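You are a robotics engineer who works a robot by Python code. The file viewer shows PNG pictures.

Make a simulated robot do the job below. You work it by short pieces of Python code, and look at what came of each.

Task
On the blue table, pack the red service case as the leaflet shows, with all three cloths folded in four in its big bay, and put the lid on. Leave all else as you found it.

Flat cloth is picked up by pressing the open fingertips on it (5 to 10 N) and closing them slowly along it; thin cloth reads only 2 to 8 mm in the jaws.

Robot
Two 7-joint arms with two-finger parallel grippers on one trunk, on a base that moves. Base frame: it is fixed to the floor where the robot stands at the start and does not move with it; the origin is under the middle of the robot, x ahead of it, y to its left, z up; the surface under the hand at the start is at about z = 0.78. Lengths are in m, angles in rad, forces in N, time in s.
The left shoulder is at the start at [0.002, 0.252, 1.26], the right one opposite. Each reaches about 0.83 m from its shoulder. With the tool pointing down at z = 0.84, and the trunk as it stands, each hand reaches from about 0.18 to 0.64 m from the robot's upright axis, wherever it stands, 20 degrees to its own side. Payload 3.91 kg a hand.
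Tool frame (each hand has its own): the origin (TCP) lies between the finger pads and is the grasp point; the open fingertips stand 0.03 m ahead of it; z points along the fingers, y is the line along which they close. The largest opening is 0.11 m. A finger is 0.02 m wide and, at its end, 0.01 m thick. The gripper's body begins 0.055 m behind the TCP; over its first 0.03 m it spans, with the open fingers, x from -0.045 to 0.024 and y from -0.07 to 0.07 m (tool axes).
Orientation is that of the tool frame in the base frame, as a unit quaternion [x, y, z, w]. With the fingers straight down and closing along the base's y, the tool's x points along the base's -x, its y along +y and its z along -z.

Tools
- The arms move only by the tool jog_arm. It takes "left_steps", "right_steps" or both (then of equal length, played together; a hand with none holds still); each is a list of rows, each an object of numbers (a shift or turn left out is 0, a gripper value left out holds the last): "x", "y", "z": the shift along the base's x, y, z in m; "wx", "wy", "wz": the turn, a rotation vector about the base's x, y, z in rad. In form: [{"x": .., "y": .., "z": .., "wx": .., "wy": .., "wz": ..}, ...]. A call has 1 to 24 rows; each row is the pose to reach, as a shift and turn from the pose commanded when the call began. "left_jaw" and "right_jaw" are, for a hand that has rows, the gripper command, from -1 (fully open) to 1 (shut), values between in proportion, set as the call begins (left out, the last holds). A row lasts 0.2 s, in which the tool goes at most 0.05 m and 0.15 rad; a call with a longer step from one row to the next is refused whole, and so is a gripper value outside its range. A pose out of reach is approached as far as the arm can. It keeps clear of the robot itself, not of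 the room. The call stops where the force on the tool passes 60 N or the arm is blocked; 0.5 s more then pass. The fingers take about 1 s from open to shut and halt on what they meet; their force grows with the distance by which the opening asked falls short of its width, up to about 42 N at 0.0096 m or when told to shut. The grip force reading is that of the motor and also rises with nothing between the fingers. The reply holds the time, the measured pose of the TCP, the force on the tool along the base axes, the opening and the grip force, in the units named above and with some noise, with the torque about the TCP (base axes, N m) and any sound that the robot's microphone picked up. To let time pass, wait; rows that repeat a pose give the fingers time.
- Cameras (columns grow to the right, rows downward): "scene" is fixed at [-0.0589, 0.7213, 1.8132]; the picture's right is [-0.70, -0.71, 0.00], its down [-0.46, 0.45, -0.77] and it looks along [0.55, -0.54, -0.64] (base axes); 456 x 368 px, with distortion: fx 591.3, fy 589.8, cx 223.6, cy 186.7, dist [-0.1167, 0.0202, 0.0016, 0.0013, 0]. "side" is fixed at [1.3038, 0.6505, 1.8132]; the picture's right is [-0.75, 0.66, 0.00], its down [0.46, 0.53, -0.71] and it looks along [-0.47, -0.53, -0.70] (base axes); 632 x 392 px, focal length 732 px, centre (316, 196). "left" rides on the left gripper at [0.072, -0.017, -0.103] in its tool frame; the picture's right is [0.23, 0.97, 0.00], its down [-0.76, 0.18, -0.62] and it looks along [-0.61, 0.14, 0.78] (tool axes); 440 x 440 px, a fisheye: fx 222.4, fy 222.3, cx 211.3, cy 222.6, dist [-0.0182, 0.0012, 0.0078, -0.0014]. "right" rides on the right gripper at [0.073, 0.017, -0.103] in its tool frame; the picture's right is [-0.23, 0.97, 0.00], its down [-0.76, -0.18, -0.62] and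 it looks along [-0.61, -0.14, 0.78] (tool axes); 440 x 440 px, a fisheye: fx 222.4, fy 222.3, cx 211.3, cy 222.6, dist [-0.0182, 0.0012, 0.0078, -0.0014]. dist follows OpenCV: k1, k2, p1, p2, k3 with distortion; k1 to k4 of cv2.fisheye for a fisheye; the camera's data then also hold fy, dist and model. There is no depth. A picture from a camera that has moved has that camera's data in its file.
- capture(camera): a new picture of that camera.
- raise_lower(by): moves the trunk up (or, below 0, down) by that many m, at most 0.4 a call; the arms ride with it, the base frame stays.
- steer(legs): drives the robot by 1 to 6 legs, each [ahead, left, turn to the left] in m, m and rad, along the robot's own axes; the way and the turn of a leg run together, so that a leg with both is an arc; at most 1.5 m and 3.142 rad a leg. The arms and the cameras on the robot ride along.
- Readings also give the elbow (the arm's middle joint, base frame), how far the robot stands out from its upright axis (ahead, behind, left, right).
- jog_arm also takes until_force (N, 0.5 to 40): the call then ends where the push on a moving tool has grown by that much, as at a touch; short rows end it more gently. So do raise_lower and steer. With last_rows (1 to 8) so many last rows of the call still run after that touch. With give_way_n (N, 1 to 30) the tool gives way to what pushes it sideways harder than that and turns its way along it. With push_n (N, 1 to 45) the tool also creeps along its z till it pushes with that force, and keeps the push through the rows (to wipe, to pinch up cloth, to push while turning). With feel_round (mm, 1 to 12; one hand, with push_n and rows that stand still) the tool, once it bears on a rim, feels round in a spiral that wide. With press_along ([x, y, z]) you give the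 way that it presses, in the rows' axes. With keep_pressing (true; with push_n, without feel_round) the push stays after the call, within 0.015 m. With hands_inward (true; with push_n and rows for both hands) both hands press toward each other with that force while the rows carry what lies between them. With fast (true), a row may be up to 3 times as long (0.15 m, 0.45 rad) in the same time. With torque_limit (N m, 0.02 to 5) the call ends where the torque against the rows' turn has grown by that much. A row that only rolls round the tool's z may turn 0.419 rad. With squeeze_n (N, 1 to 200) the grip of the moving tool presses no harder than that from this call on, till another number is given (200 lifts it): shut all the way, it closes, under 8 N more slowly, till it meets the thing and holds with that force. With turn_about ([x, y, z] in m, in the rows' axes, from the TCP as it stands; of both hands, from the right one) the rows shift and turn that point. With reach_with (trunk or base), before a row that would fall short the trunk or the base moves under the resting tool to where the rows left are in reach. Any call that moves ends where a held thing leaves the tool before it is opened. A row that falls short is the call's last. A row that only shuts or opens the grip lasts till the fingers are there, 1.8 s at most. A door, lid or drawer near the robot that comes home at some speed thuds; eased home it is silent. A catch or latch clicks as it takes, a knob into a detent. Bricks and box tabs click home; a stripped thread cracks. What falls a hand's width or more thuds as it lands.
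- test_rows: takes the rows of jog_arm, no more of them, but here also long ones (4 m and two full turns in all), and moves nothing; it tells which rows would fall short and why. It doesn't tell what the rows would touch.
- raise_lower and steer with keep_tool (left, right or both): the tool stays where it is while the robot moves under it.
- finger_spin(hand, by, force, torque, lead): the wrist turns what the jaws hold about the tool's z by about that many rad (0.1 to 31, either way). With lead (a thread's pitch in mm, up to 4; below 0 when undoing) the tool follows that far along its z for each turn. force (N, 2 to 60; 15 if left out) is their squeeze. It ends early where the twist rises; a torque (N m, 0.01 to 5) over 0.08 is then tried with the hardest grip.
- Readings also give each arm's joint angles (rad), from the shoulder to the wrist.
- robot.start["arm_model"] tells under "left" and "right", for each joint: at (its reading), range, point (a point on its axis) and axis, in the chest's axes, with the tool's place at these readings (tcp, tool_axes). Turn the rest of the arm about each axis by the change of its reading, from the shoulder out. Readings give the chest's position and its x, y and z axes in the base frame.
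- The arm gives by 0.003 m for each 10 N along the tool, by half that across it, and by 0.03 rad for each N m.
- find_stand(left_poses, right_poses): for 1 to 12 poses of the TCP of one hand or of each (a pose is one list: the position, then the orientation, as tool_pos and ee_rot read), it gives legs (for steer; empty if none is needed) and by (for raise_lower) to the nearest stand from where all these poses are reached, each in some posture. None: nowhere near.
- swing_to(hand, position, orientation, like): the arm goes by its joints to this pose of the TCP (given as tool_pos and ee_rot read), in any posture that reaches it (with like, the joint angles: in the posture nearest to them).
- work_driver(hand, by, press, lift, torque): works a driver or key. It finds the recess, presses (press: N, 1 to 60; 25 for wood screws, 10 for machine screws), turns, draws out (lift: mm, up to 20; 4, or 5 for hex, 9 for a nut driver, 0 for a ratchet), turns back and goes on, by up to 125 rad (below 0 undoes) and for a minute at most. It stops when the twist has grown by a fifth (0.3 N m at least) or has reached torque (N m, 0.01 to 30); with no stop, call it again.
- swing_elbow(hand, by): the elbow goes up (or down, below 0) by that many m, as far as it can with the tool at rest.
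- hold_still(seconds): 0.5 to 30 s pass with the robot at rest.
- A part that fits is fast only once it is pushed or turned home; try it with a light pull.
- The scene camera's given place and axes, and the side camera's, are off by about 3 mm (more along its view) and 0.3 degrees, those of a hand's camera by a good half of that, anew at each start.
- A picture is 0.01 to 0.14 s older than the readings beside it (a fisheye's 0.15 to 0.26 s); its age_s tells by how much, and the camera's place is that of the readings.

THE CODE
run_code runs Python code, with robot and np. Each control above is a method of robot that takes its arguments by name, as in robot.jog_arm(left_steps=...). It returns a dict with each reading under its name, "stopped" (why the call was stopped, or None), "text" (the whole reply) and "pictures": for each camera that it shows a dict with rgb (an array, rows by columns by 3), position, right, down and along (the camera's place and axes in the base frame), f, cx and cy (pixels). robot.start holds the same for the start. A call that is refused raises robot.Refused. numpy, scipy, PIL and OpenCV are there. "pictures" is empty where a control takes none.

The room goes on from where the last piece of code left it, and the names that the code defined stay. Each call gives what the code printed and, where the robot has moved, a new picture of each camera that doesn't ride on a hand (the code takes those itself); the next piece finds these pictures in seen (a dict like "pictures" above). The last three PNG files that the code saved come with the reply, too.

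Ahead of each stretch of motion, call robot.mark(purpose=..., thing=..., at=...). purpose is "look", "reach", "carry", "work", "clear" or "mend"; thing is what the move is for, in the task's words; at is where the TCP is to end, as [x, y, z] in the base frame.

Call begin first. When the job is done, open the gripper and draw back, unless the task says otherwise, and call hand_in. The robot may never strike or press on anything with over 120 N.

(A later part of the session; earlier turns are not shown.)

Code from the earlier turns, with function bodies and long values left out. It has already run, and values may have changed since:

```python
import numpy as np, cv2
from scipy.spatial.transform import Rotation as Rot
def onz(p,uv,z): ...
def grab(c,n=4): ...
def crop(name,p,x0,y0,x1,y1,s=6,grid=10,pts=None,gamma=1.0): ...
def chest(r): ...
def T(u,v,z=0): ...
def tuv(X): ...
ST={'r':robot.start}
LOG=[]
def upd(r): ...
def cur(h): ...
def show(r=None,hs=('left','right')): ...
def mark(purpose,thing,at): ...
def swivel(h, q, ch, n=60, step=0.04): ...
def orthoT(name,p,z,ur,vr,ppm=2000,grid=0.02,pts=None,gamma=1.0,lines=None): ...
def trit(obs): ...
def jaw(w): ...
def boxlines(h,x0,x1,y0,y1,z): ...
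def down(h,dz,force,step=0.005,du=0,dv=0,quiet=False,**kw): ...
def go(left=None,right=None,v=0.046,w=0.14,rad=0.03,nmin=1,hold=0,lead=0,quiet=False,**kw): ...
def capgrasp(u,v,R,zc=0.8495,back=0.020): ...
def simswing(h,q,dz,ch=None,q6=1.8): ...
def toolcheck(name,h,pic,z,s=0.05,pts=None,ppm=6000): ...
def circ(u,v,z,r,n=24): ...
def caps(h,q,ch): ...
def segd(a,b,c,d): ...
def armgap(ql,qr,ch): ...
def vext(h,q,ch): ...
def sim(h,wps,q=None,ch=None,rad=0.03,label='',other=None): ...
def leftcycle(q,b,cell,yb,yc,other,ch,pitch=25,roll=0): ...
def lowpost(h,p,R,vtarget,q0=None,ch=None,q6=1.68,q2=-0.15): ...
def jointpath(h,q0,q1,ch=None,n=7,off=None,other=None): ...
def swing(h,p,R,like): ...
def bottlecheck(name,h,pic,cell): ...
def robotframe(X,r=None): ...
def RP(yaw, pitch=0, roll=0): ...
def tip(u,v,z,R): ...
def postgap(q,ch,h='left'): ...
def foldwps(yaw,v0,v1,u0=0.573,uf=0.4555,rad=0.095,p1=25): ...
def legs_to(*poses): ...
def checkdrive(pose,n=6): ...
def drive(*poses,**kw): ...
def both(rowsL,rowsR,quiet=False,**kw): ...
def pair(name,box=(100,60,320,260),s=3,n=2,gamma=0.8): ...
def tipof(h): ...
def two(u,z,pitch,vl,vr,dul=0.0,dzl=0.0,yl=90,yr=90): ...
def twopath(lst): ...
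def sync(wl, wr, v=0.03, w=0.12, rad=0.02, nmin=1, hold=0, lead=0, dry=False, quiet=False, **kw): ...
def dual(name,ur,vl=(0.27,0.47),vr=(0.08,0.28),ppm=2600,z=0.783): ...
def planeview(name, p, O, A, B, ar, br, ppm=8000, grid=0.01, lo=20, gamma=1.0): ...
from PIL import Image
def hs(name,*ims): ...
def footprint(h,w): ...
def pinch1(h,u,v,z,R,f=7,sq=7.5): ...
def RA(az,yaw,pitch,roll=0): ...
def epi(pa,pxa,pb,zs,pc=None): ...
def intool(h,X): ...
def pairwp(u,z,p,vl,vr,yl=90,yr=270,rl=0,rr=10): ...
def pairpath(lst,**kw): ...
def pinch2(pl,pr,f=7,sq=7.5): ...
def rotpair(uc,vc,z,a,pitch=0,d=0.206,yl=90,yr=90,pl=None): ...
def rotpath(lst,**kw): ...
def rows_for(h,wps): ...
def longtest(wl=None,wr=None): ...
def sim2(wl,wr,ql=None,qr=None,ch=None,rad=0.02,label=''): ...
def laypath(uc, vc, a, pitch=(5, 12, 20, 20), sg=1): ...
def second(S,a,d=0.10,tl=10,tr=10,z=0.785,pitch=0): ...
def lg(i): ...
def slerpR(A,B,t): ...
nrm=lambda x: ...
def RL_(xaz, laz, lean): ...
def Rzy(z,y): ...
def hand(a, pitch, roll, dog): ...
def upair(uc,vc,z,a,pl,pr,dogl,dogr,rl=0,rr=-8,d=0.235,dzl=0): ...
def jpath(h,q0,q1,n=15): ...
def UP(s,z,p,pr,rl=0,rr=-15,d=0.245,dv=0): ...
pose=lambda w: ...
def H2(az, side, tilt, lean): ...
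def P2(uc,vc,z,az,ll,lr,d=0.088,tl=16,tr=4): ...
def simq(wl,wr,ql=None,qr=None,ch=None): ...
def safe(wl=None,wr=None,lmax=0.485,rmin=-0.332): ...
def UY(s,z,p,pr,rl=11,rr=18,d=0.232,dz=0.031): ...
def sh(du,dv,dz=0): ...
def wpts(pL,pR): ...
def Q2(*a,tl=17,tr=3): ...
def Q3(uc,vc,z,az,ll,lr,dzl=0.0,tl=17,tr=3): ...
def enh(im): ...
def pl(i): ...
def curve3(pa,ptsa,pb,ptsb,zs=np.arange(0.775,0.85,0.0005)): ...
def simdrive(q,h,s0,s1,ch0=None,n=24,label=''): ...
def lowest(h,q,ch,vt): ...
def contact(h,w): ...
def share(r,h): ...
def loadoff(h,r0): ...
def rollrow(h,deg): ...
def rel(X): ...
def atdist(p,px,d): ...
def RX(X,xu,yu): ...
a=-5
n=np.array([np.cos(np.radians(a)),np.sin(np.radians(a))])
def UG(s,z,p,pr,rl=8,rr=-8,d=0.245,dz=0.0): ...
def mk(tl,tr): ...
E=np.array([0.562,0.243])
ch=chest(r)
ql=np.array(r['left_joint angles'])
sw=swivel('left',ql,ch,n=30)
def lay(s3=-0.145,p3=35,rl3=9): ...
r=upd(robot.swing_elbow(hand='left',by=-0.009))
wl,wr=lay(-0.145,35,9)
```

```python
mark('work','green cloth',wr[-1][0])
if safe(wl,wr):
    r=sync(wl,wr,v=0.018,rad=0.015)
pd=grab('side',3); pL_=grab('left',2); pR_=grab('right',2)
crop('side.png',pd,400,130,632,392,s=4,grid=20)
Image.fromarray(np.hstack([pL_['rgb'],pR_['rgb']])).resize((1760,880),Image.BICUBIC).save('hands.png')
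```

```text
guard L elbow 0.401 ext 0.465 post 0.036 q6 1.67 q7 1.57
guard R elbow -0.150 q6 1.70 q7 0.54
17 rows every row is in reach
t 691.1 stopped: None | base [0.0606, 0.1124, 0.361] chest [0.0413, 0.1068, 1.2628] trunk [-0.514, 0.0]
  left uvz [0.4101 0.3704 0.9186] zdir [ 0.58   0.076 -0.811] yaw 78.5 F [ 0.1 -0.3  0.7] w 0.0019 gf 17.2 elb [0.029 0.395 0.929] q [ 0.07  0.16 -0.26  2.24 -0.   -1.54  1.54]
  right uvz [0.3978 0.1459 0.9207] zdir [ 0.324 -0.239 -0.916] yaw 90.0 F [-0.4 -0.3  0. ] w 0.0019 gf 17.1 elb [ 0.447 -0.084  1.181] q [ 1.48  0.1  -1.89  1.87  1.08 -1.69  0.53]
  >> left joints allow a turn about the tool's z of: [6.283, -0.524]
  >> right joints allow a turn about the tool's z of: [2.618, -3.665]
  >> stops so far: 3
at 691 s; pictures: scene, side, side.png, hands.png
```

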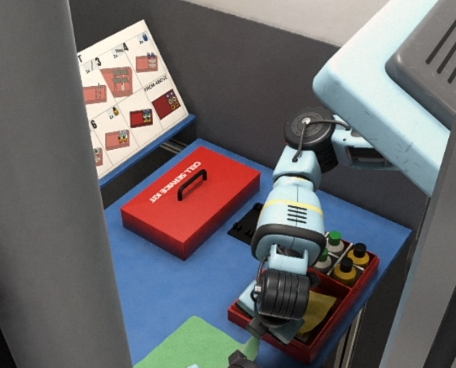

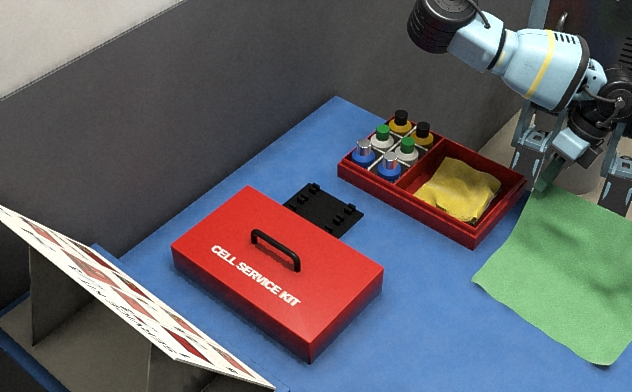

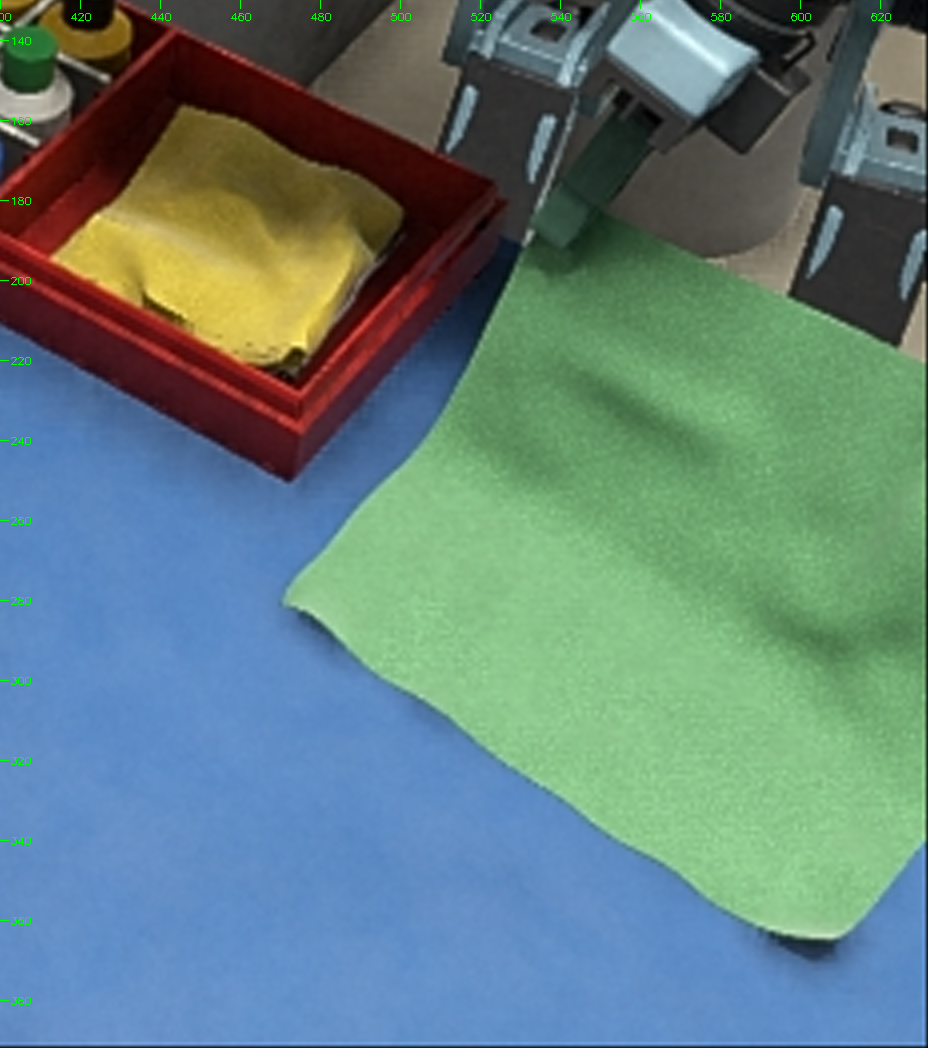

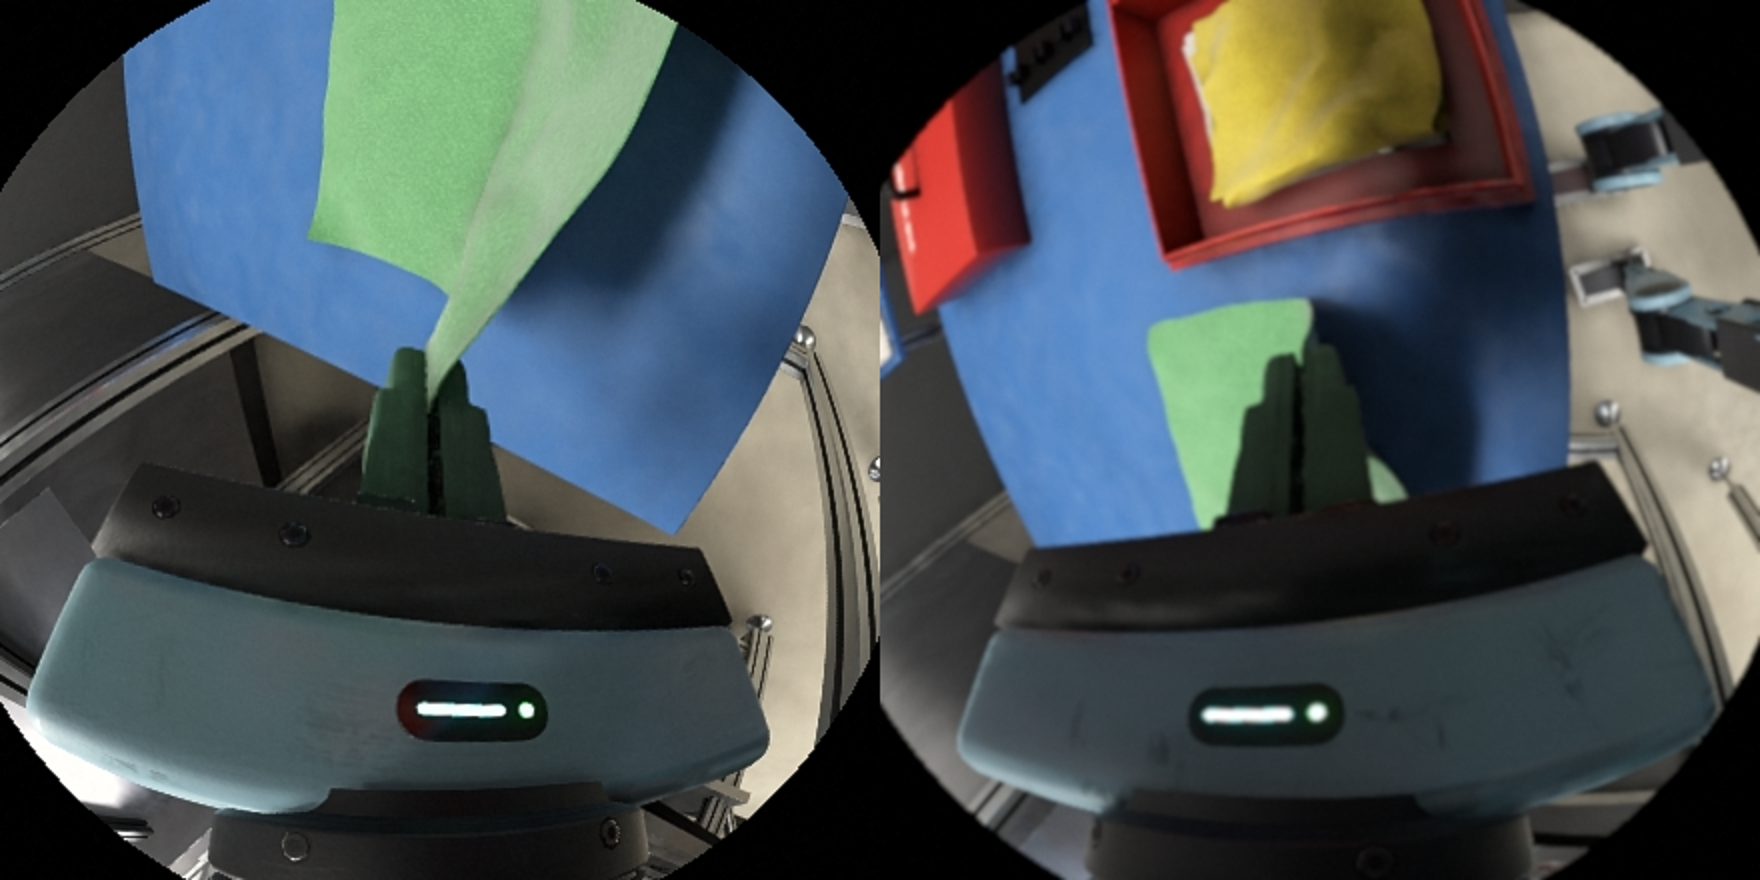

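```python
for z in (0.782,0.787,0.792):
    print(z,'R corner side',tuv(onz(pd,(470.5,280),z)),'rightcam',tuv(onz(pR_,(134,163.5),z)),'| L corner side',tuv(onz(pd,(607,365),z)),'leftcam',tuv(onz(pL_,(154.5,119.5),z)))
im1=orthoT(None,pd,0.783,(0.38,0.70),(0.04,0.46),ppm=2000)
im2=orthoT(None,pL_,0.783,(0.38,0.70),(0.04,0.46),ppm=2000)
Image.fromarray(np.hstack([im1,im2])).save('o.png')
print(tipof('left'),tipof('right'))
```

```text
0.782 R corner side [[0.5753 0.122  0.782 ]] rightcam [[0.5767 0.1208 0.782 ]] | L corner side [[0.5863 0.3847 0.782 ]] leftcam [[0.6121 0.3848 0.782 ]]
0.787 R corner side [[0.5792 0.1235 0.787 ]] rightcam [[0.5719 0.1204 0.787 ]] | L corner side [[0.5902 0.385  0.787 ]] leftcam [[0.6063 0.3826 0.787 ]]
0.792 R corner side [[0.5832 0.125  0.792 ]] rightcam [[0.5671 0.1199 0.792 ]] | L corner side [[0.5941 0.3852 0.792 ]] leftcam [[0.6004 0.3804 0.792 ]]
[0.4275 0.3727 0.8943] [0.4075 0.1388 0.8932]
at 691 s; pictures: o.png
```

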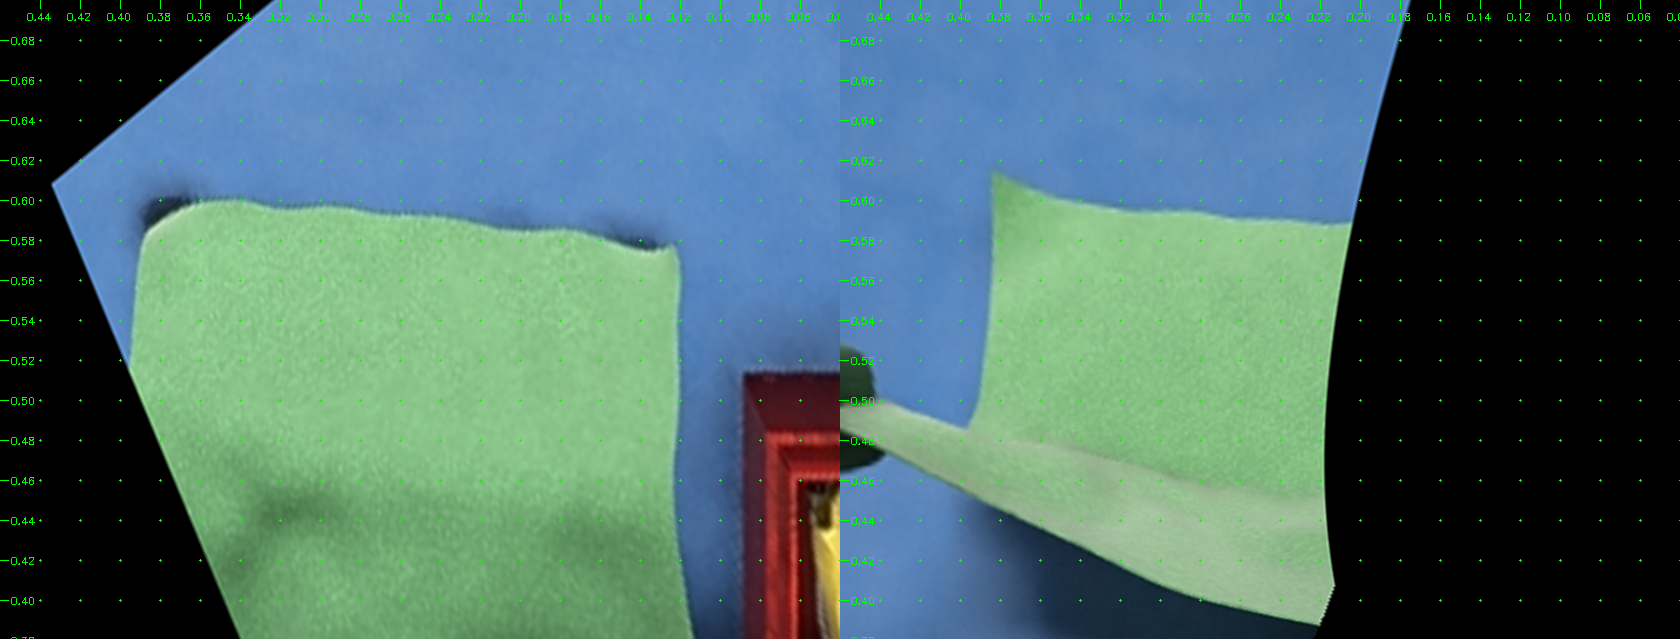

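```python
e_=np.array([-n[1],n[0]])
def UG2(s,z,p,pr,rl,rr,lat=0.009,d=0.235,dz=0.0):
    c=np.array(E)+n*s+e_*lat; return upair(c[0],c[1],z,a,p,pr,0,0,rl=rl,rr=rr,d=d,dzl=dz)
W=[UG2(-0.105,0.895,28,16,9,-12,0.003),UG2(-0.058,0.882,20,11,9,-11,0.007,d=.237),UG2(-0.020,0.842,11,5,9,-10,0.009,d=.239)]
wl=[w[0] for w in W]; wr=[w[1] for w in W]
W2=W+[UG2(0.001,0.798,6,2,9,-10,0.009,d=.24)]
sim2([w[0] for w in W2],[w[1] for w in W2]); print(safe([w[0] for w in W2],[w[1] for w in W2]))
simq([w[0] for w in W2],[w[1] for w in W2])
# earlier folds for reference
for i,l in enumerate(LOG):
    try:
        pl_=tuv(l['left_tool_pos']); pr_=tuv(l['right_tool_pos'])
        if l['left_gripper_width']<0.04 and pl_[2]<0.87 and pr_[2]<0.87 and 0.2<pl_[1]-pr_[1]<0.28 and l['clock']>350:
            Rl=Rot.from_quat(l['left_ee_rot']); Rr=Rot.from_quat(l['right_ee_rot'])
            print(i,l['clock'],np.round(pl_+tuv(Rl.apply([0,0,.03])),3),np.round(tuv(Rl.apply([0,0,1])),2),l['left_gripper_width'],np.round(pr_+tuv(Rr.apply([0,0,.03])),3),np.round(tuv(Rr.apply([0,0,1])),2),l['right_gripper_width'],np.round(l['left_joint angles'][5],2),np.round(l['right_joint angles'][5],2))
    except Exception as ex: pass
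```

```text
gap 0.038 (4, 2, 0.28)
    left elb v[0.365,0.395] end [0.241 0.365 1.005] err 0.0000 mg j6 0.26 q [ 0.73 -0.06 -0.3   1.1  -0.03 -1.59  1.56] post 0.043
    right elb v[-0.114,-0.084] end [ 0.434 -0.088  1.137] err 0.0000 mg j6 0.32 q [ 1.33  0.11 -1.8   1.08  1.29 -1.34 -0.21] 
guard L elbow 0.395 ext 0.460 post 0.043 q6 1.75 q7 1.56
guard R elbow -0.114 q6 1.69 q7 0.53
True
L [ 0.26  0.09 -0.28  2.07 -0.01 -1.69  1.54] [0.1  0.39 0.94] 0.000 | R [ 1.49  0.16 -1.85  1.77  1.13 -1.61  0.38] [ 0.45 -0.1   1.19] 0.000 gap 0.038
L [ 0.46  0.04 -0.29  1.79 -0.02 -1.75  1.53] [0.16 0.38 0.96] 0.000 | R [ 1.48  0.2  -1.82  1.59  1.19 -1.52  0.18] [ 0.45 -0.11  1.18] 0.000 gap 0.039
L [ 0.62 -0.02 -0.3   1.42 -0.03 -1.71  1.54] [0.21 0.37 0.98] 0.000 | R [ 1.41  0.17 -1.8   1.33  1.26 -1.42 -0.04] [ 0.45 -0.11  1.16] 0.000 gap 0.041
L [ 0.73 -0.06 -0.3   1.1  -0.03 -1.59  1.56] [0.24 0.36 1.01] 0.000 | R [ 1.33  0.11 -1.8   1.08  1.29 -1.34 -0.21] [ 0.43 -0.09  1.14] 0.000 gap 0.041
165 451.1 [0.573 0.348 0.798] [ 0.11  0.05 -0.99] 0.0019 [0.528 0.105 0.797] [ 0.02 -0.23 -0.97] 0.0019 -1.59 -1.39
166 452.1 [0.584 0.346 0.8  ] [ 0.11  0.05 -0.99] 0.0357 [0.542 0.103 0.8  ] [ 0.02 -0.23 -0.97] 0.0397 -1.57 -1.39
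196 537.5 [0.566 0.356 0.797] [ 0.12  0.16 -0.98] 0.0019 [0.517 0.139 0.793] [ 0.08  0.3  -0.95] 0.0022 -1.61 -1.28
197 538.4 [0.566 0.356 0.798] [ 0.12  0.16 -0.98] 0.0019 [0.516 0.13  0.788] [ 0.07  0.3  -0.95] 0.0022 -1.61 -1.27
198 539.4 [0.566 0.356 0.798] [ 0.12  0.16 -0.98] 0.0019 [0.528 0.129 0.786] [ 0.07  0.3  -0.95] 0.0242 -1.61 -1.26
199 539.9 [0.566 0.356 0.798] [ 0.12  0.16 -0.98] 0.0019 [0.529 0.129 0.784] [ 0.04  0.31 -0.95] 0.0242 -1.61 -1.26
200 540.6 [0.566 0.356 0.798] [ 0.12  0.16 -0.98] 0.0019 [0.529 0.129 0.783] [ 0.04  0.31 -0.95] 0.0242 -1.61 -1.26
201 541.3 [0.566 0.356 0.798] [ 0.12  0.16 -0.98] 0.0019 [0.54  0.128 0.783] [ 0.03  0.31 -0.95] 0.048 -1.61 -1.25
202 542.0 [0.574 0.355 0.794] [ 0.12  0.16 -0.98] 0.0019 [0.54  0.128 0.783] [ 0.03  0.31 -0.95] 0.048 -1.58 -1.25
203 543.0 [0.59  0.354 0.795] [ 0.12  0.16 -0.98] 0.0338 [0.54  0.128 0.783] [ 0.03  0.31 -0.95] 0.048 -1.54 -1.25
at 691 s; pictures: none, as the robot has not moved
```

```python
W=[UG2(-0.105,0.895,30,16,9,-12,0.003),UG2(-0.058,0.882,22,11,9,-11,0.007,d=.237),UG2(-0.018,0.838,12,5,9,-10,0.009,d=.239)]
wl=[w[0] for w in W]; wr=[w[1] for w in W]
mark('work','green cloth',wr[-1][0])
if safe(wl,wr): r=sync(wl,wr,v=0.016,rad=0.02)
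pd=grab('side',3); pL_=grab('left',2); pR_=grab('right',2)
crop('side.png',pd,420,150,632,392,s=4,grid=20)
Image.fromarray(np.hstack([pL_['rgb'],pR_['rgb']])).resize((1760,880),Image.BICUBIC).save('hands.png')
print(tipof('left'),tipof('right'))
```

```text
guard L elbow 0.395 ext 0.460 post 0.043 q6 1.72 q7 1.54
guard R elbow -0.113 q6 1.69 q7 0.53
12 rows every row is in reach
t 694.3 stopped: None | base [0.0606, 0.1124, 0.361] chest [0.0417, 0.1068, 1.2625] trunk [-0.514, 0.0]
  left uvz [0.5492 0.3683 0.8665] zdir [ 0.224  0.138 -0.965] yaw 83.3 F [ 0.1 -0.4  0.6] w 0.0019 gf 17.6 elb [0.207 0.371 0.98 ] q [ 0.61 -0.02 -0.3   1.42 -0.04 -1.68  1.54]
  right uvz [0.5321 0.1396 0.8673] zdir [ 0.076 -0.181 -0.981] yaw 85.8 F [-0.4 -0.2 -0.3] w 0.0019 gf 17.4 elb [ 0.446 -0.107  1.16 ] q [ 1.41  0.17 -1.8   1.32  1.25 -1.41 -0.04]
  >> left joints allow a turn about the tool's z of: [5.411, -0.873]
  >> right joints allow a turn about the tool's z of: [3.665, -2.967]
  >> stops so far: 3
[0.5559 0.3724 0.8376] [0.5344 0.1342 0.8379]
at 694 s; pictures: scene, side, side.png, hands.png
```

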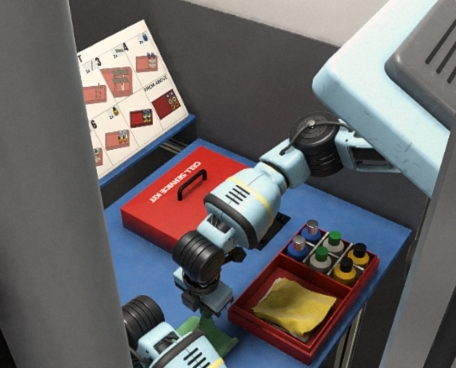

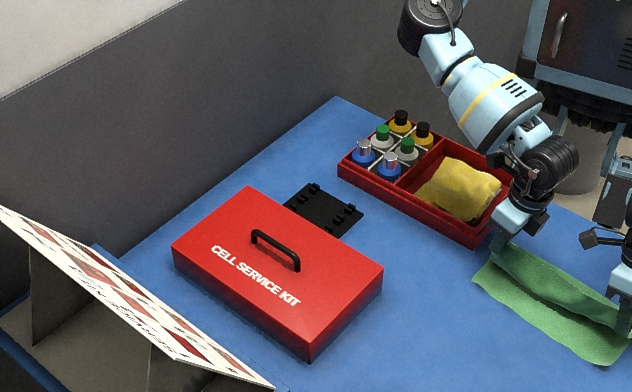

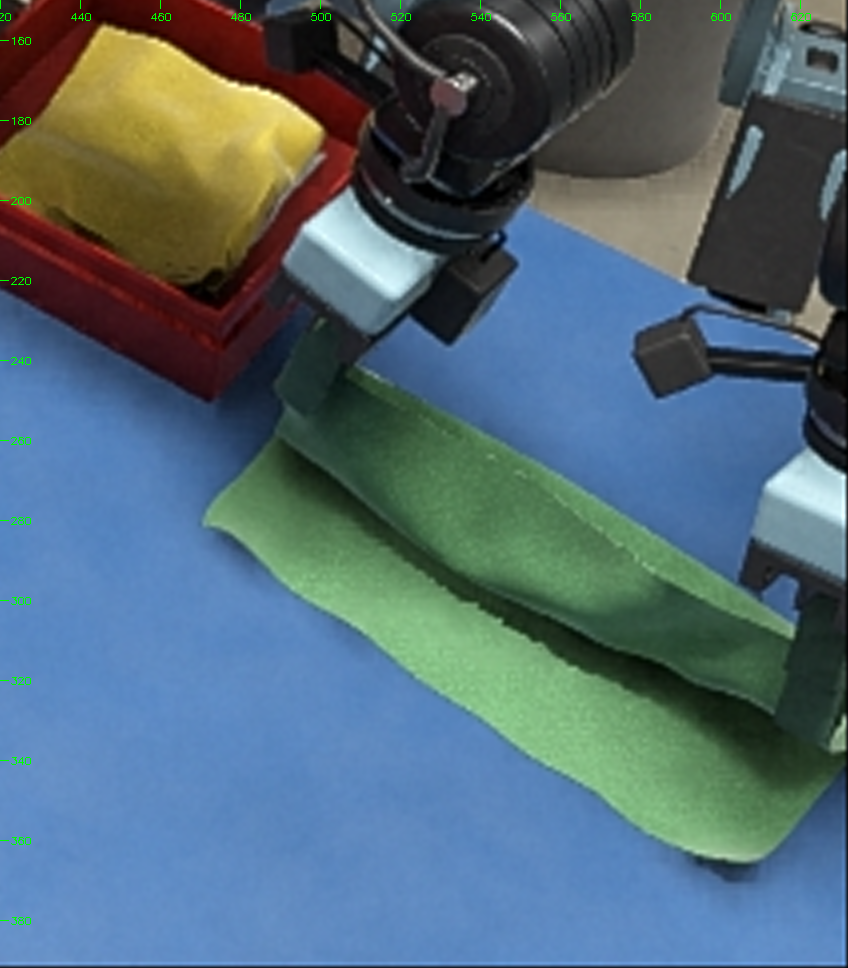

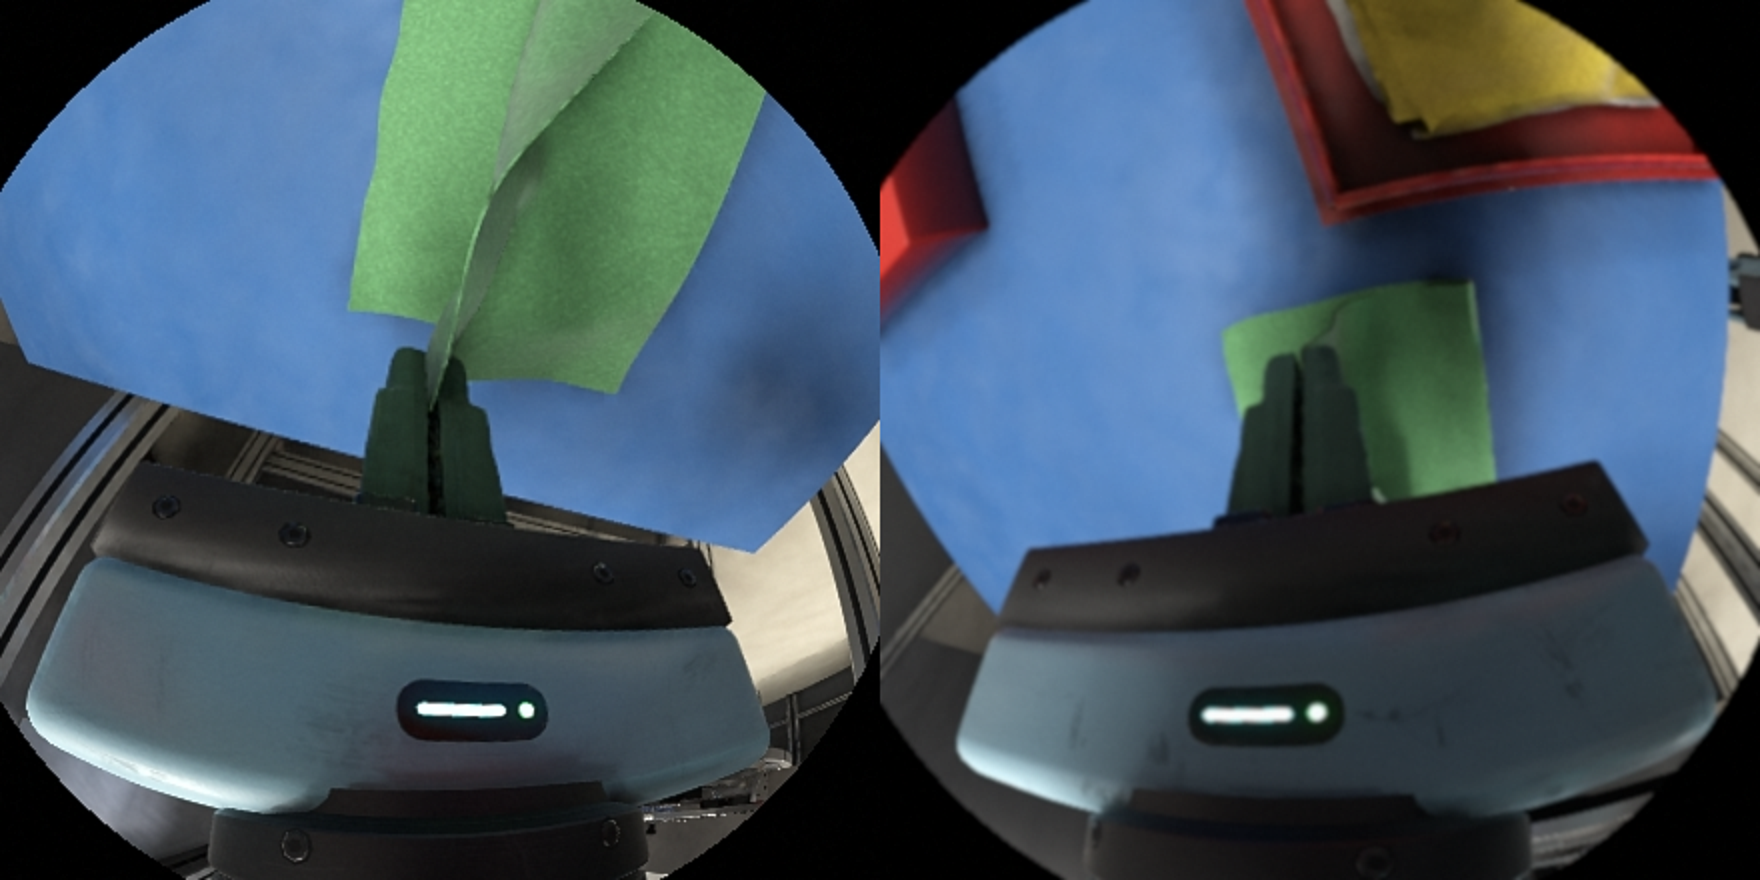

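```python
a1=crop(None,pL_,160,0,400,220,s=4,grid=20)
a2=crop(None,pd,470,225,632,375,s=5.8666,grid=10)
h=min(a1.shape[0],a2.shape[0]); Image.fromarray(np.hstack([a1[:h],a2[:h]])).save('o.png')
```

```text
at 694 s; pictures: o.png
```

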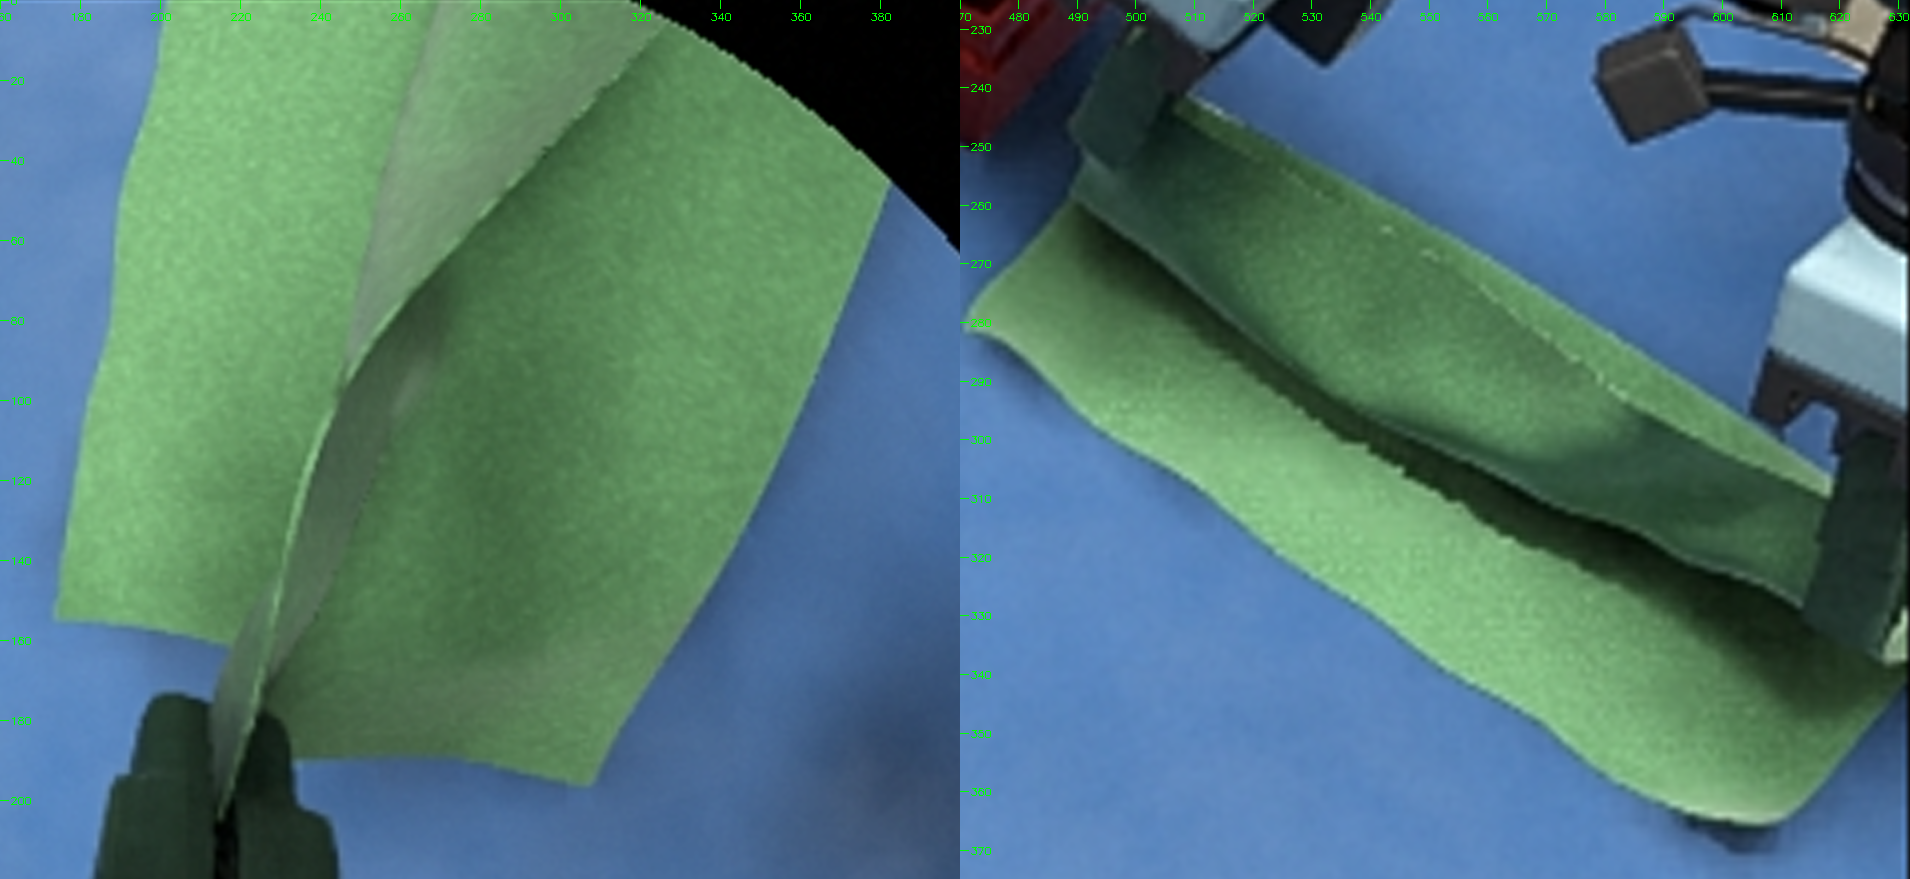

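```python
edge_side=[(505,244),(520,251),(535,260),(552,270),(565,279),(583,293),(600,301),(618,309),(630,315)]
print('top edge'); X=curve3(pL_,[(216,202),(226,165),(234,125),(245,97),(265,70),(295,40),(322,10)],pd,edge_side,zs=np.arange(0.80,0.90,0.0005))
print([np.round([(x[:2]-E)@n,(x[:2]-E)@e_],3) for x in X])
print('back of fold'); 
for px in [(308,196),(345,125),(380,48)]:
    x=tuv(onz(pL_,[px],0.790)[0]); print(np.round(x,3),np.round([(x[:2]-E)@n,(x[:2]-E)@e_],3))
for px in [(297,141),(306,230)]:
    x=tuv(onz(pR_,[px],0.790)[0]); print('R',np.round(x,3),np.round([(x[:2]-E)@n,(x[:2]-E)@e_],3))
print('far corners')
for p_,px,z in [(pL_,(174,155),0.792),(pR_,(171.5,165),0.785)]:
    x=tuv(onz(p_,[px],z)[0]); print(np.round(x,3),np.round([(x[:2]-E)@n,(x[:2]-E)@e_],3))
for h in('left','right'):
    x=tipof(h); print(h,np.round([(x[:2]-E)@n,(x[:2]-E)@e_],3))
```

```text
top edge
(216, 202) [0.5467 0.3577 0.87  ] 0.1
(226, 165) [0.5454 0.3367 0.866 ] 0.2
(234, 125) [0.5452 0.3166 0.8635] 0.1
(245, 97) [0.543  0.3034 0.86  ] 0.2
(265, 70) [0.537  0.2897 0.856 ] 0.0
(295, 40) [0.5269 0.272  0.849 ] 0.1
(322, 10) [0.517  0.2516 0.842 ] 0.1
[array([-0.025,  0.113]), array([-0.025,  0.092]), array([-0.023,  0.072]), array([-0.024,  0.059]), array([-0.029,  0.044]), array([-0.038,  0.026]), array([-0.046,  0.005])]
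back of fold
[0.473 0.392 0.79 ] [-0.101  0.14 ]
[0.468 0.317 0.79 ] [-0.1    0.065]
[0.462 0.248 0.79 ] [-0.1   -0.004]
R [0.461 0.127 0.79 ] [-0.091 -0.125]
R [0.465 0.217 0.79 ] [-0.095 -0.034]
far corners
[0.601 0.382 0.792] [0.026 0.142]
[0.576 0.121 0.785] [ 0.025 -0.12 ]
left [-0.017  0.128]
right [-0.018 -0.111]
at 694 s; pictures: none, as the robot has not moved
```

```python
ps=grab('scene',3)
a1=crop(None,pR_,150,110,330,260,s=5,grid=20,gamma=0.7)
a2=crop(None,ps,160,293,260,368,s=10,grid=10,gamma=0.7)
h=min(a1.shape[0],a2.shape[0]); Image.fromarray(np.hstack([a1[:h],a2[:h]])).save('o.png')
print(tuv(pR_['position']),tuv(pL_['position']))
```

```text
[0.5008 0.0885 0.9804] [0.5364 0.2815 0.9577]
at 694 s; pictures: o.png
```

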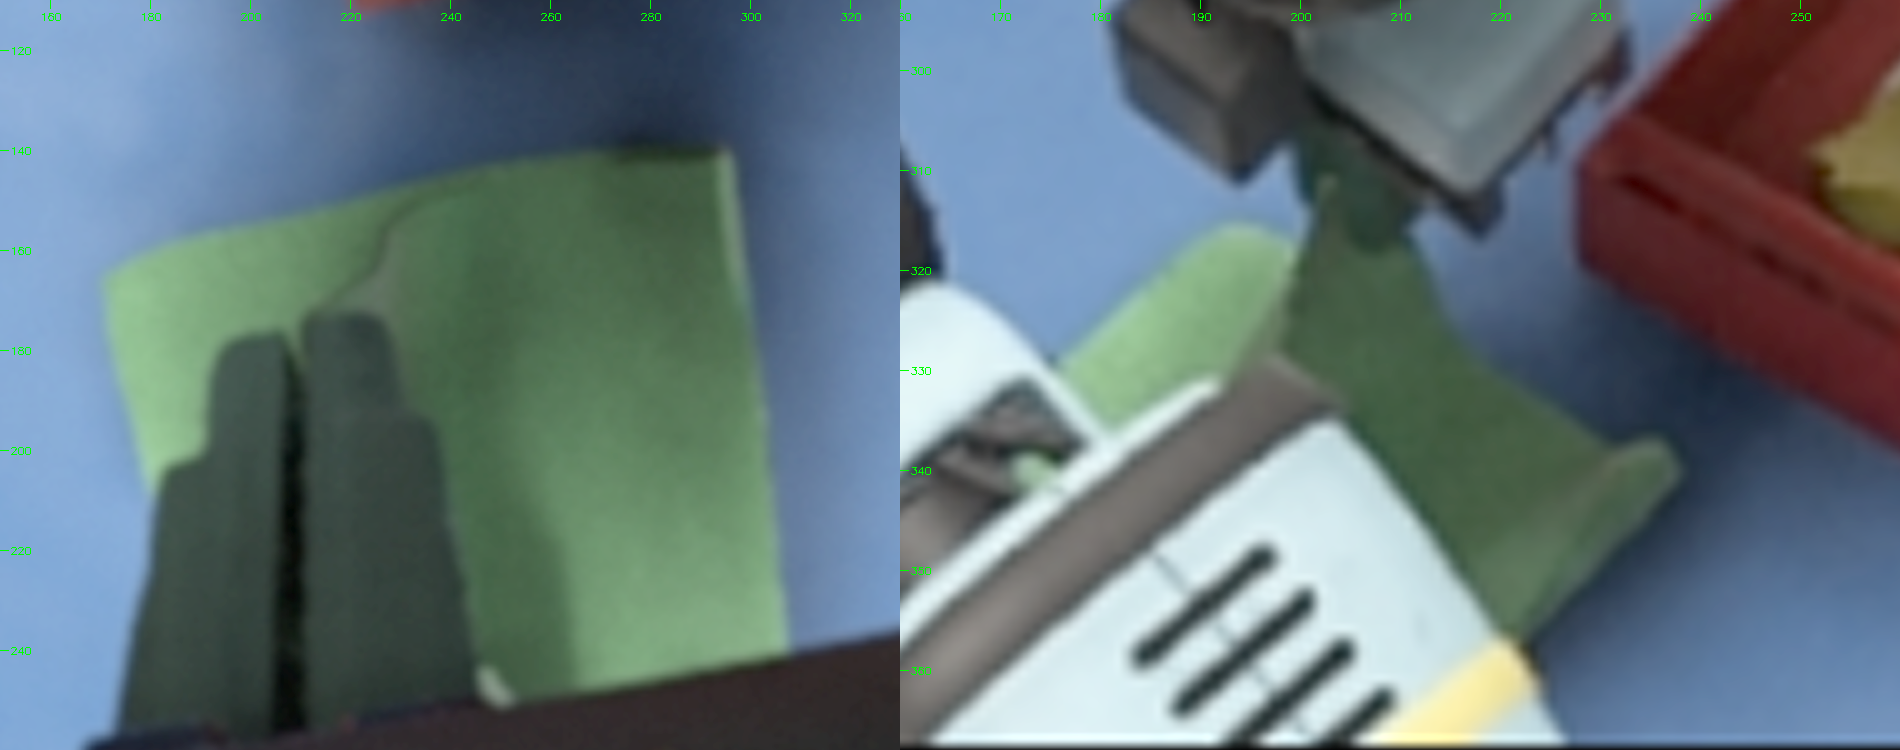

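```python
print(trit([(ps,(236,337)),(pR_,(294.5,140))]))
X=curve3(ps,[(211,316),(213,322),(216,328),(222,333),(227,336),(231,338),(236,337)],pR_,[(210,175),(222,167),(227,158),(234,150),(245,145),(265,141),(280,142),(295,140)],zs=np.arange(0.778,0.86,0.0005))
print([np.round([(x[:2]-E)@n,(x[:2]-E)@e_,x[2]],3) for x in X])
print(np.linalg.norm(np.diff(X,axis=0),axis=1).sum())
print(trit([(ps,(194,315.5)),(pR_,(171.5,165)),(pd,(470.5,280.5))]))
```

```text
(array([0.4672, 0.1213, 0.8117]), [array([-0.,  0.]), array([-0.,  0.])])
(211, 316) [0.5281 0.1249 0.838 ] 0.1
(213, 322) [0.5234 0.1247 0.8215] 0.1
(216, 328) [0.5179 0.122  0.8025] 0.2
(222, 333) [0.5037 0.12   0.7945] 0.1
(227, 336) [0.4906 0.1203 0.795 ] 0.1
(231, 338) [0.4789 0.1224 0.8   ] 0.1
(236, 337) [0.4673 0.1212 0.8115] 0.2
[array([-0.023, -0.121,  0.838]), array([-0.028, -0.121,  0.821]), array([-0.033, -0.124,  0.802]), array([-0.047, -0.128,  0.794]), array([-0.06 , -0.128,  0.795]), array([-0.072, -0.127,  0.8  ]), array([-0.084, -0.13 ,  0.811])]
0.09592618107271259
(array([0.5788, 0.1206, 0.7884]), [array([-0.2,  2.4]), array([-3.4,  1.3]), array([-1.1, -2. ])])
at 694 s; pictures: none, as the robot has not moved
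```

```python
W=[UG2(-0.004,0.820,8,3,5,-6,0.0095,d=.241),UG2(0.004,0.799,4,0,3,-4,0.0095,d=.242)]
wl=[w[0] for w in W]; wr=[w[1] for w in W]
mark('work','green cloth',wr[-1][0])
if safe(wl,wr): r=sync(wl,wr,v=0.012,rad=0.012)
pd=grab('side',3); pL_=grab('left',2); pR_=grab('right',2)
crop('side.png',pd,450,200,632,392,s=5,grid=20)
Image.fromarray(np.hstack([pL_['rgb'],pR_['rgb']])).resize((1760,880),Image.BICUBIC).save('hands.png')
print(tipof('left'),tipof('right'))
```

```text
guard L elbow 0.371 ext 0.436 post 0.080 q6 1.68 q7 1.54
guard R elbow -0.114 q6 1.41 q7 0.24
5 rows every row is in reach
t 695.9 stopped: None | base [0.0606, 0.1124, 0.361] chest [0.0416, 0.1068, 1.2626] trunk [-0.514, 0.0]
  left uvz [0.5749 0.3717 0.8283] zdir [ 0.074  0.042 -0.996] yaw 84.6 F [-0.1 -0.1  0.7] w 0.0019 gf 16.8 elb [0.252 0.369 1.015] q [ 0.78 -0.06 -0.23  1.02  0.05 -1.61  1.5 ]
  right uvz [0.5569 0.1331 0.829 ] zdir [-0.004 -0.066 -0.998] yaw 84.9 F [-0.5 -0.4 -0.1] w 0.0019 gf 17.3 elb [ 0.436 -0.113  1.135] q [ 1.32  0.19 -1.74  1.14  1.31 -1.27 -0.24]
  >> left joints allow a turn about the tool's z of: [4.887, -1.571]
  >> right joints allow a turn about the tool's z of: [3.316, -2.793]
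  >> stops so far: 3
[0.5771 0.3729 0.7984] [0.5567 0.1311 0.7991]
at 696 s; pictures: scene, side, side.png, hands.png
```

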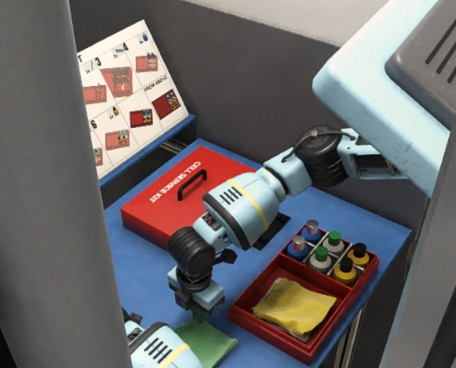

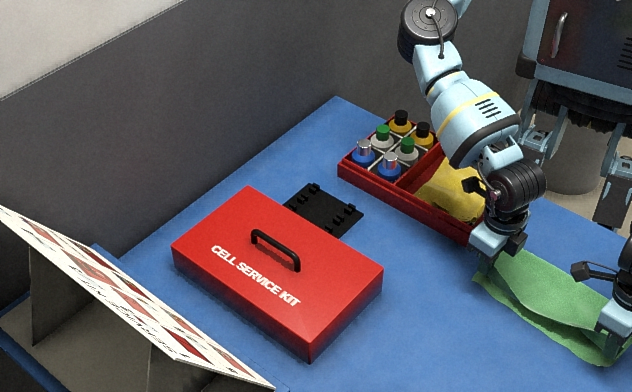

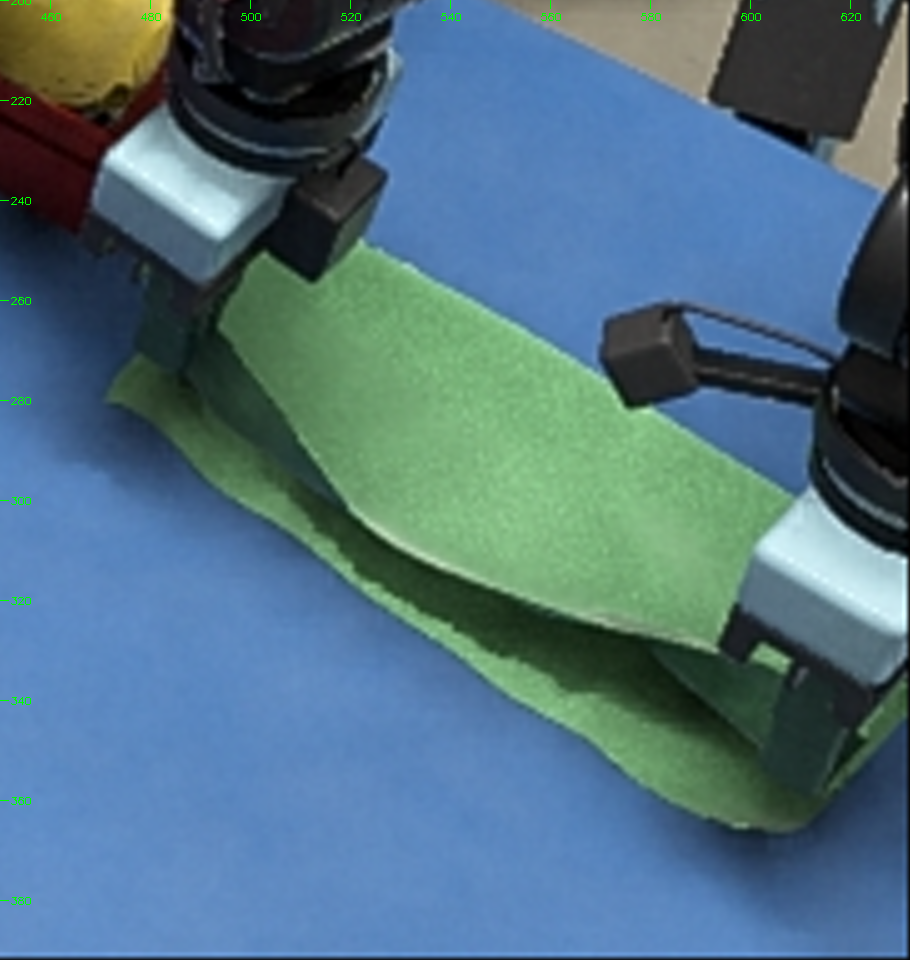

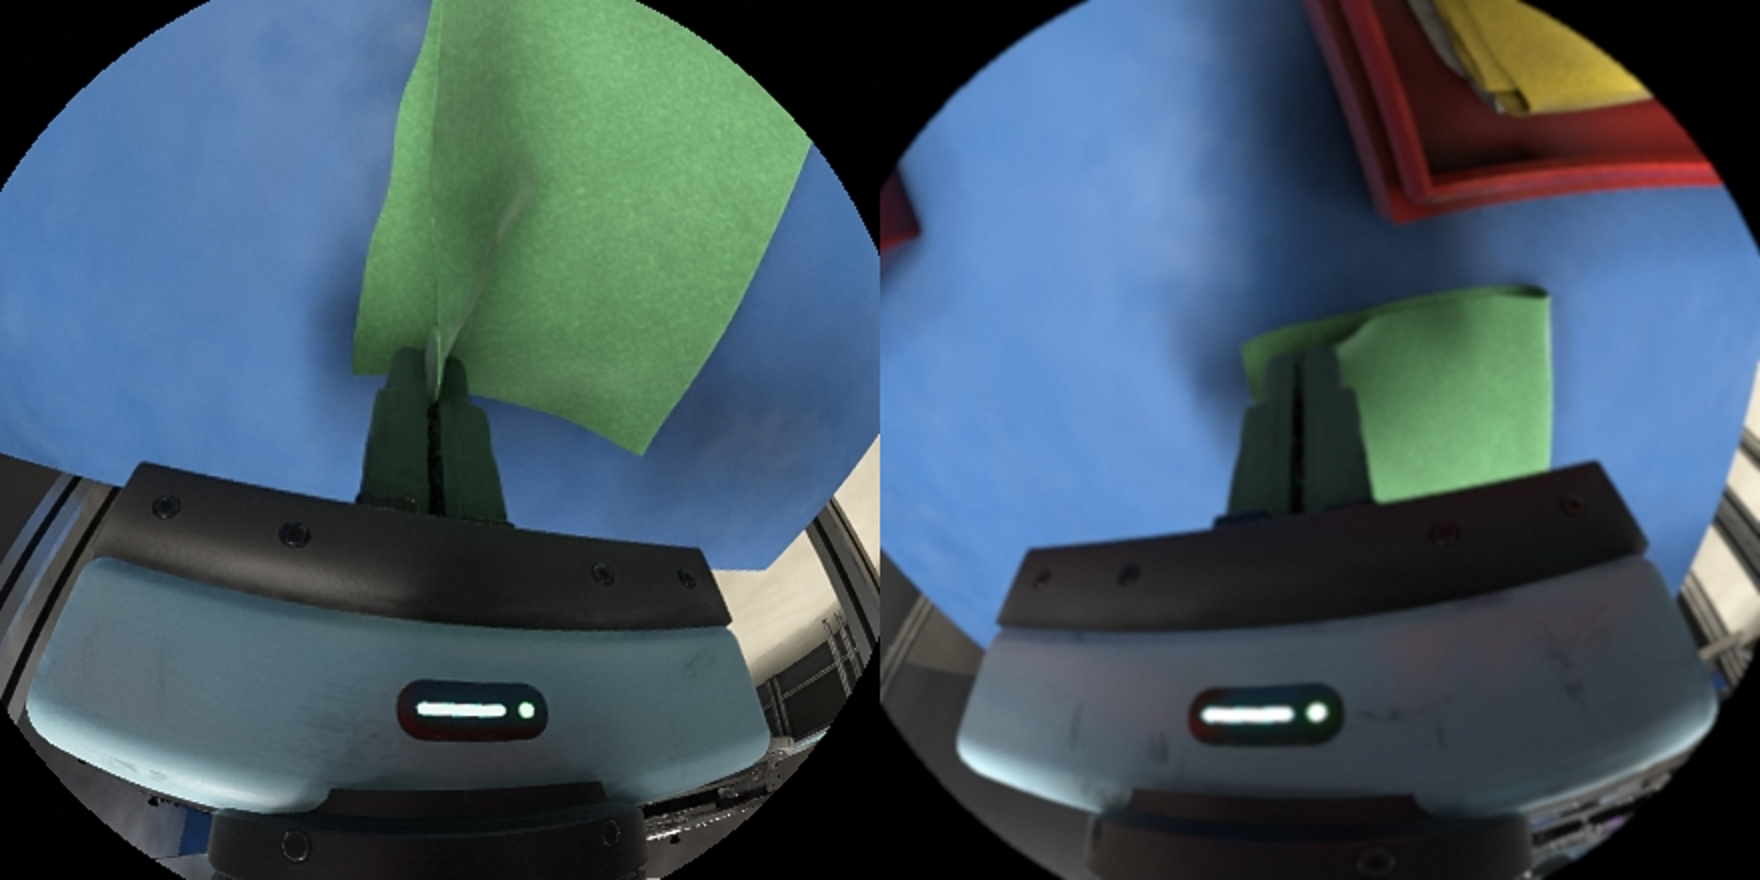

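```python
mark('clear','green cloth',cur('right')[0]+T(n[0]*0.016,n[1]*0.016,0.002))
rows=[sh(n[0]*x,n[1]*x,z) for x,z in[(0.003,0),(0.009,0.0005),(0.014,0.001),(0.016,0.002)]]
both(rows,rows,left_jaw=jaw(0.038),right_jaw=jaw(0.038))
pd=grab('side',3); pL_=grab('left',2); pR_=grab('right',2)
crop('side.png',pd,450,200,632,392,s=5,grid=20)
Image.fromarray(np.hstack([pL_['rgb'],pR_['rgb']])).resize((1760,880),Image.BICUBIC).save('hands.png')
print(tipof('left'),tipof('right'))
```

```text
t 697.0 stopped: None | base [0.0606, 0.1124, 0.361] chest [0.0416, 0.107, 1.2625] trunk [-0.514, 0.0]
  left uvz [0.5905 0.3702 0.8307] zdir [ 0.074  0.042 -0.996] yaw 84.6 F [ 0.1 -0.4  0.7] w 0.0378 gf 0.0 elb [0.268 0.366 1.03 ] q [ 0.84 -0.08 -0.23  0.92  0.05 -1.56  1.5 ]
  right uvz [0.5727 0.1322 0.8303] zdir [-0.013 -0.071 -0.997] yaw 84.9 F [-0.5 -0.3 -0.2] w 0.0378 gf 0.0 elb [ 0.436 -0.105  1.135] q [ 1.32  0.16 -1.73  1.05  1.33 -1.28 -0.31]
  >> left joints allow a turn about the tool's z of: [4.887, -1.571]
  >> right joints allow a turn about the tool's z of: [3.316, -2.618]
  >> stops so far: 3
[0.5927 0.3714 0.8008] [0.5723 0.1301 0.8004]
at 697 s; pictures: scene, side, side.png, hands.png
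```

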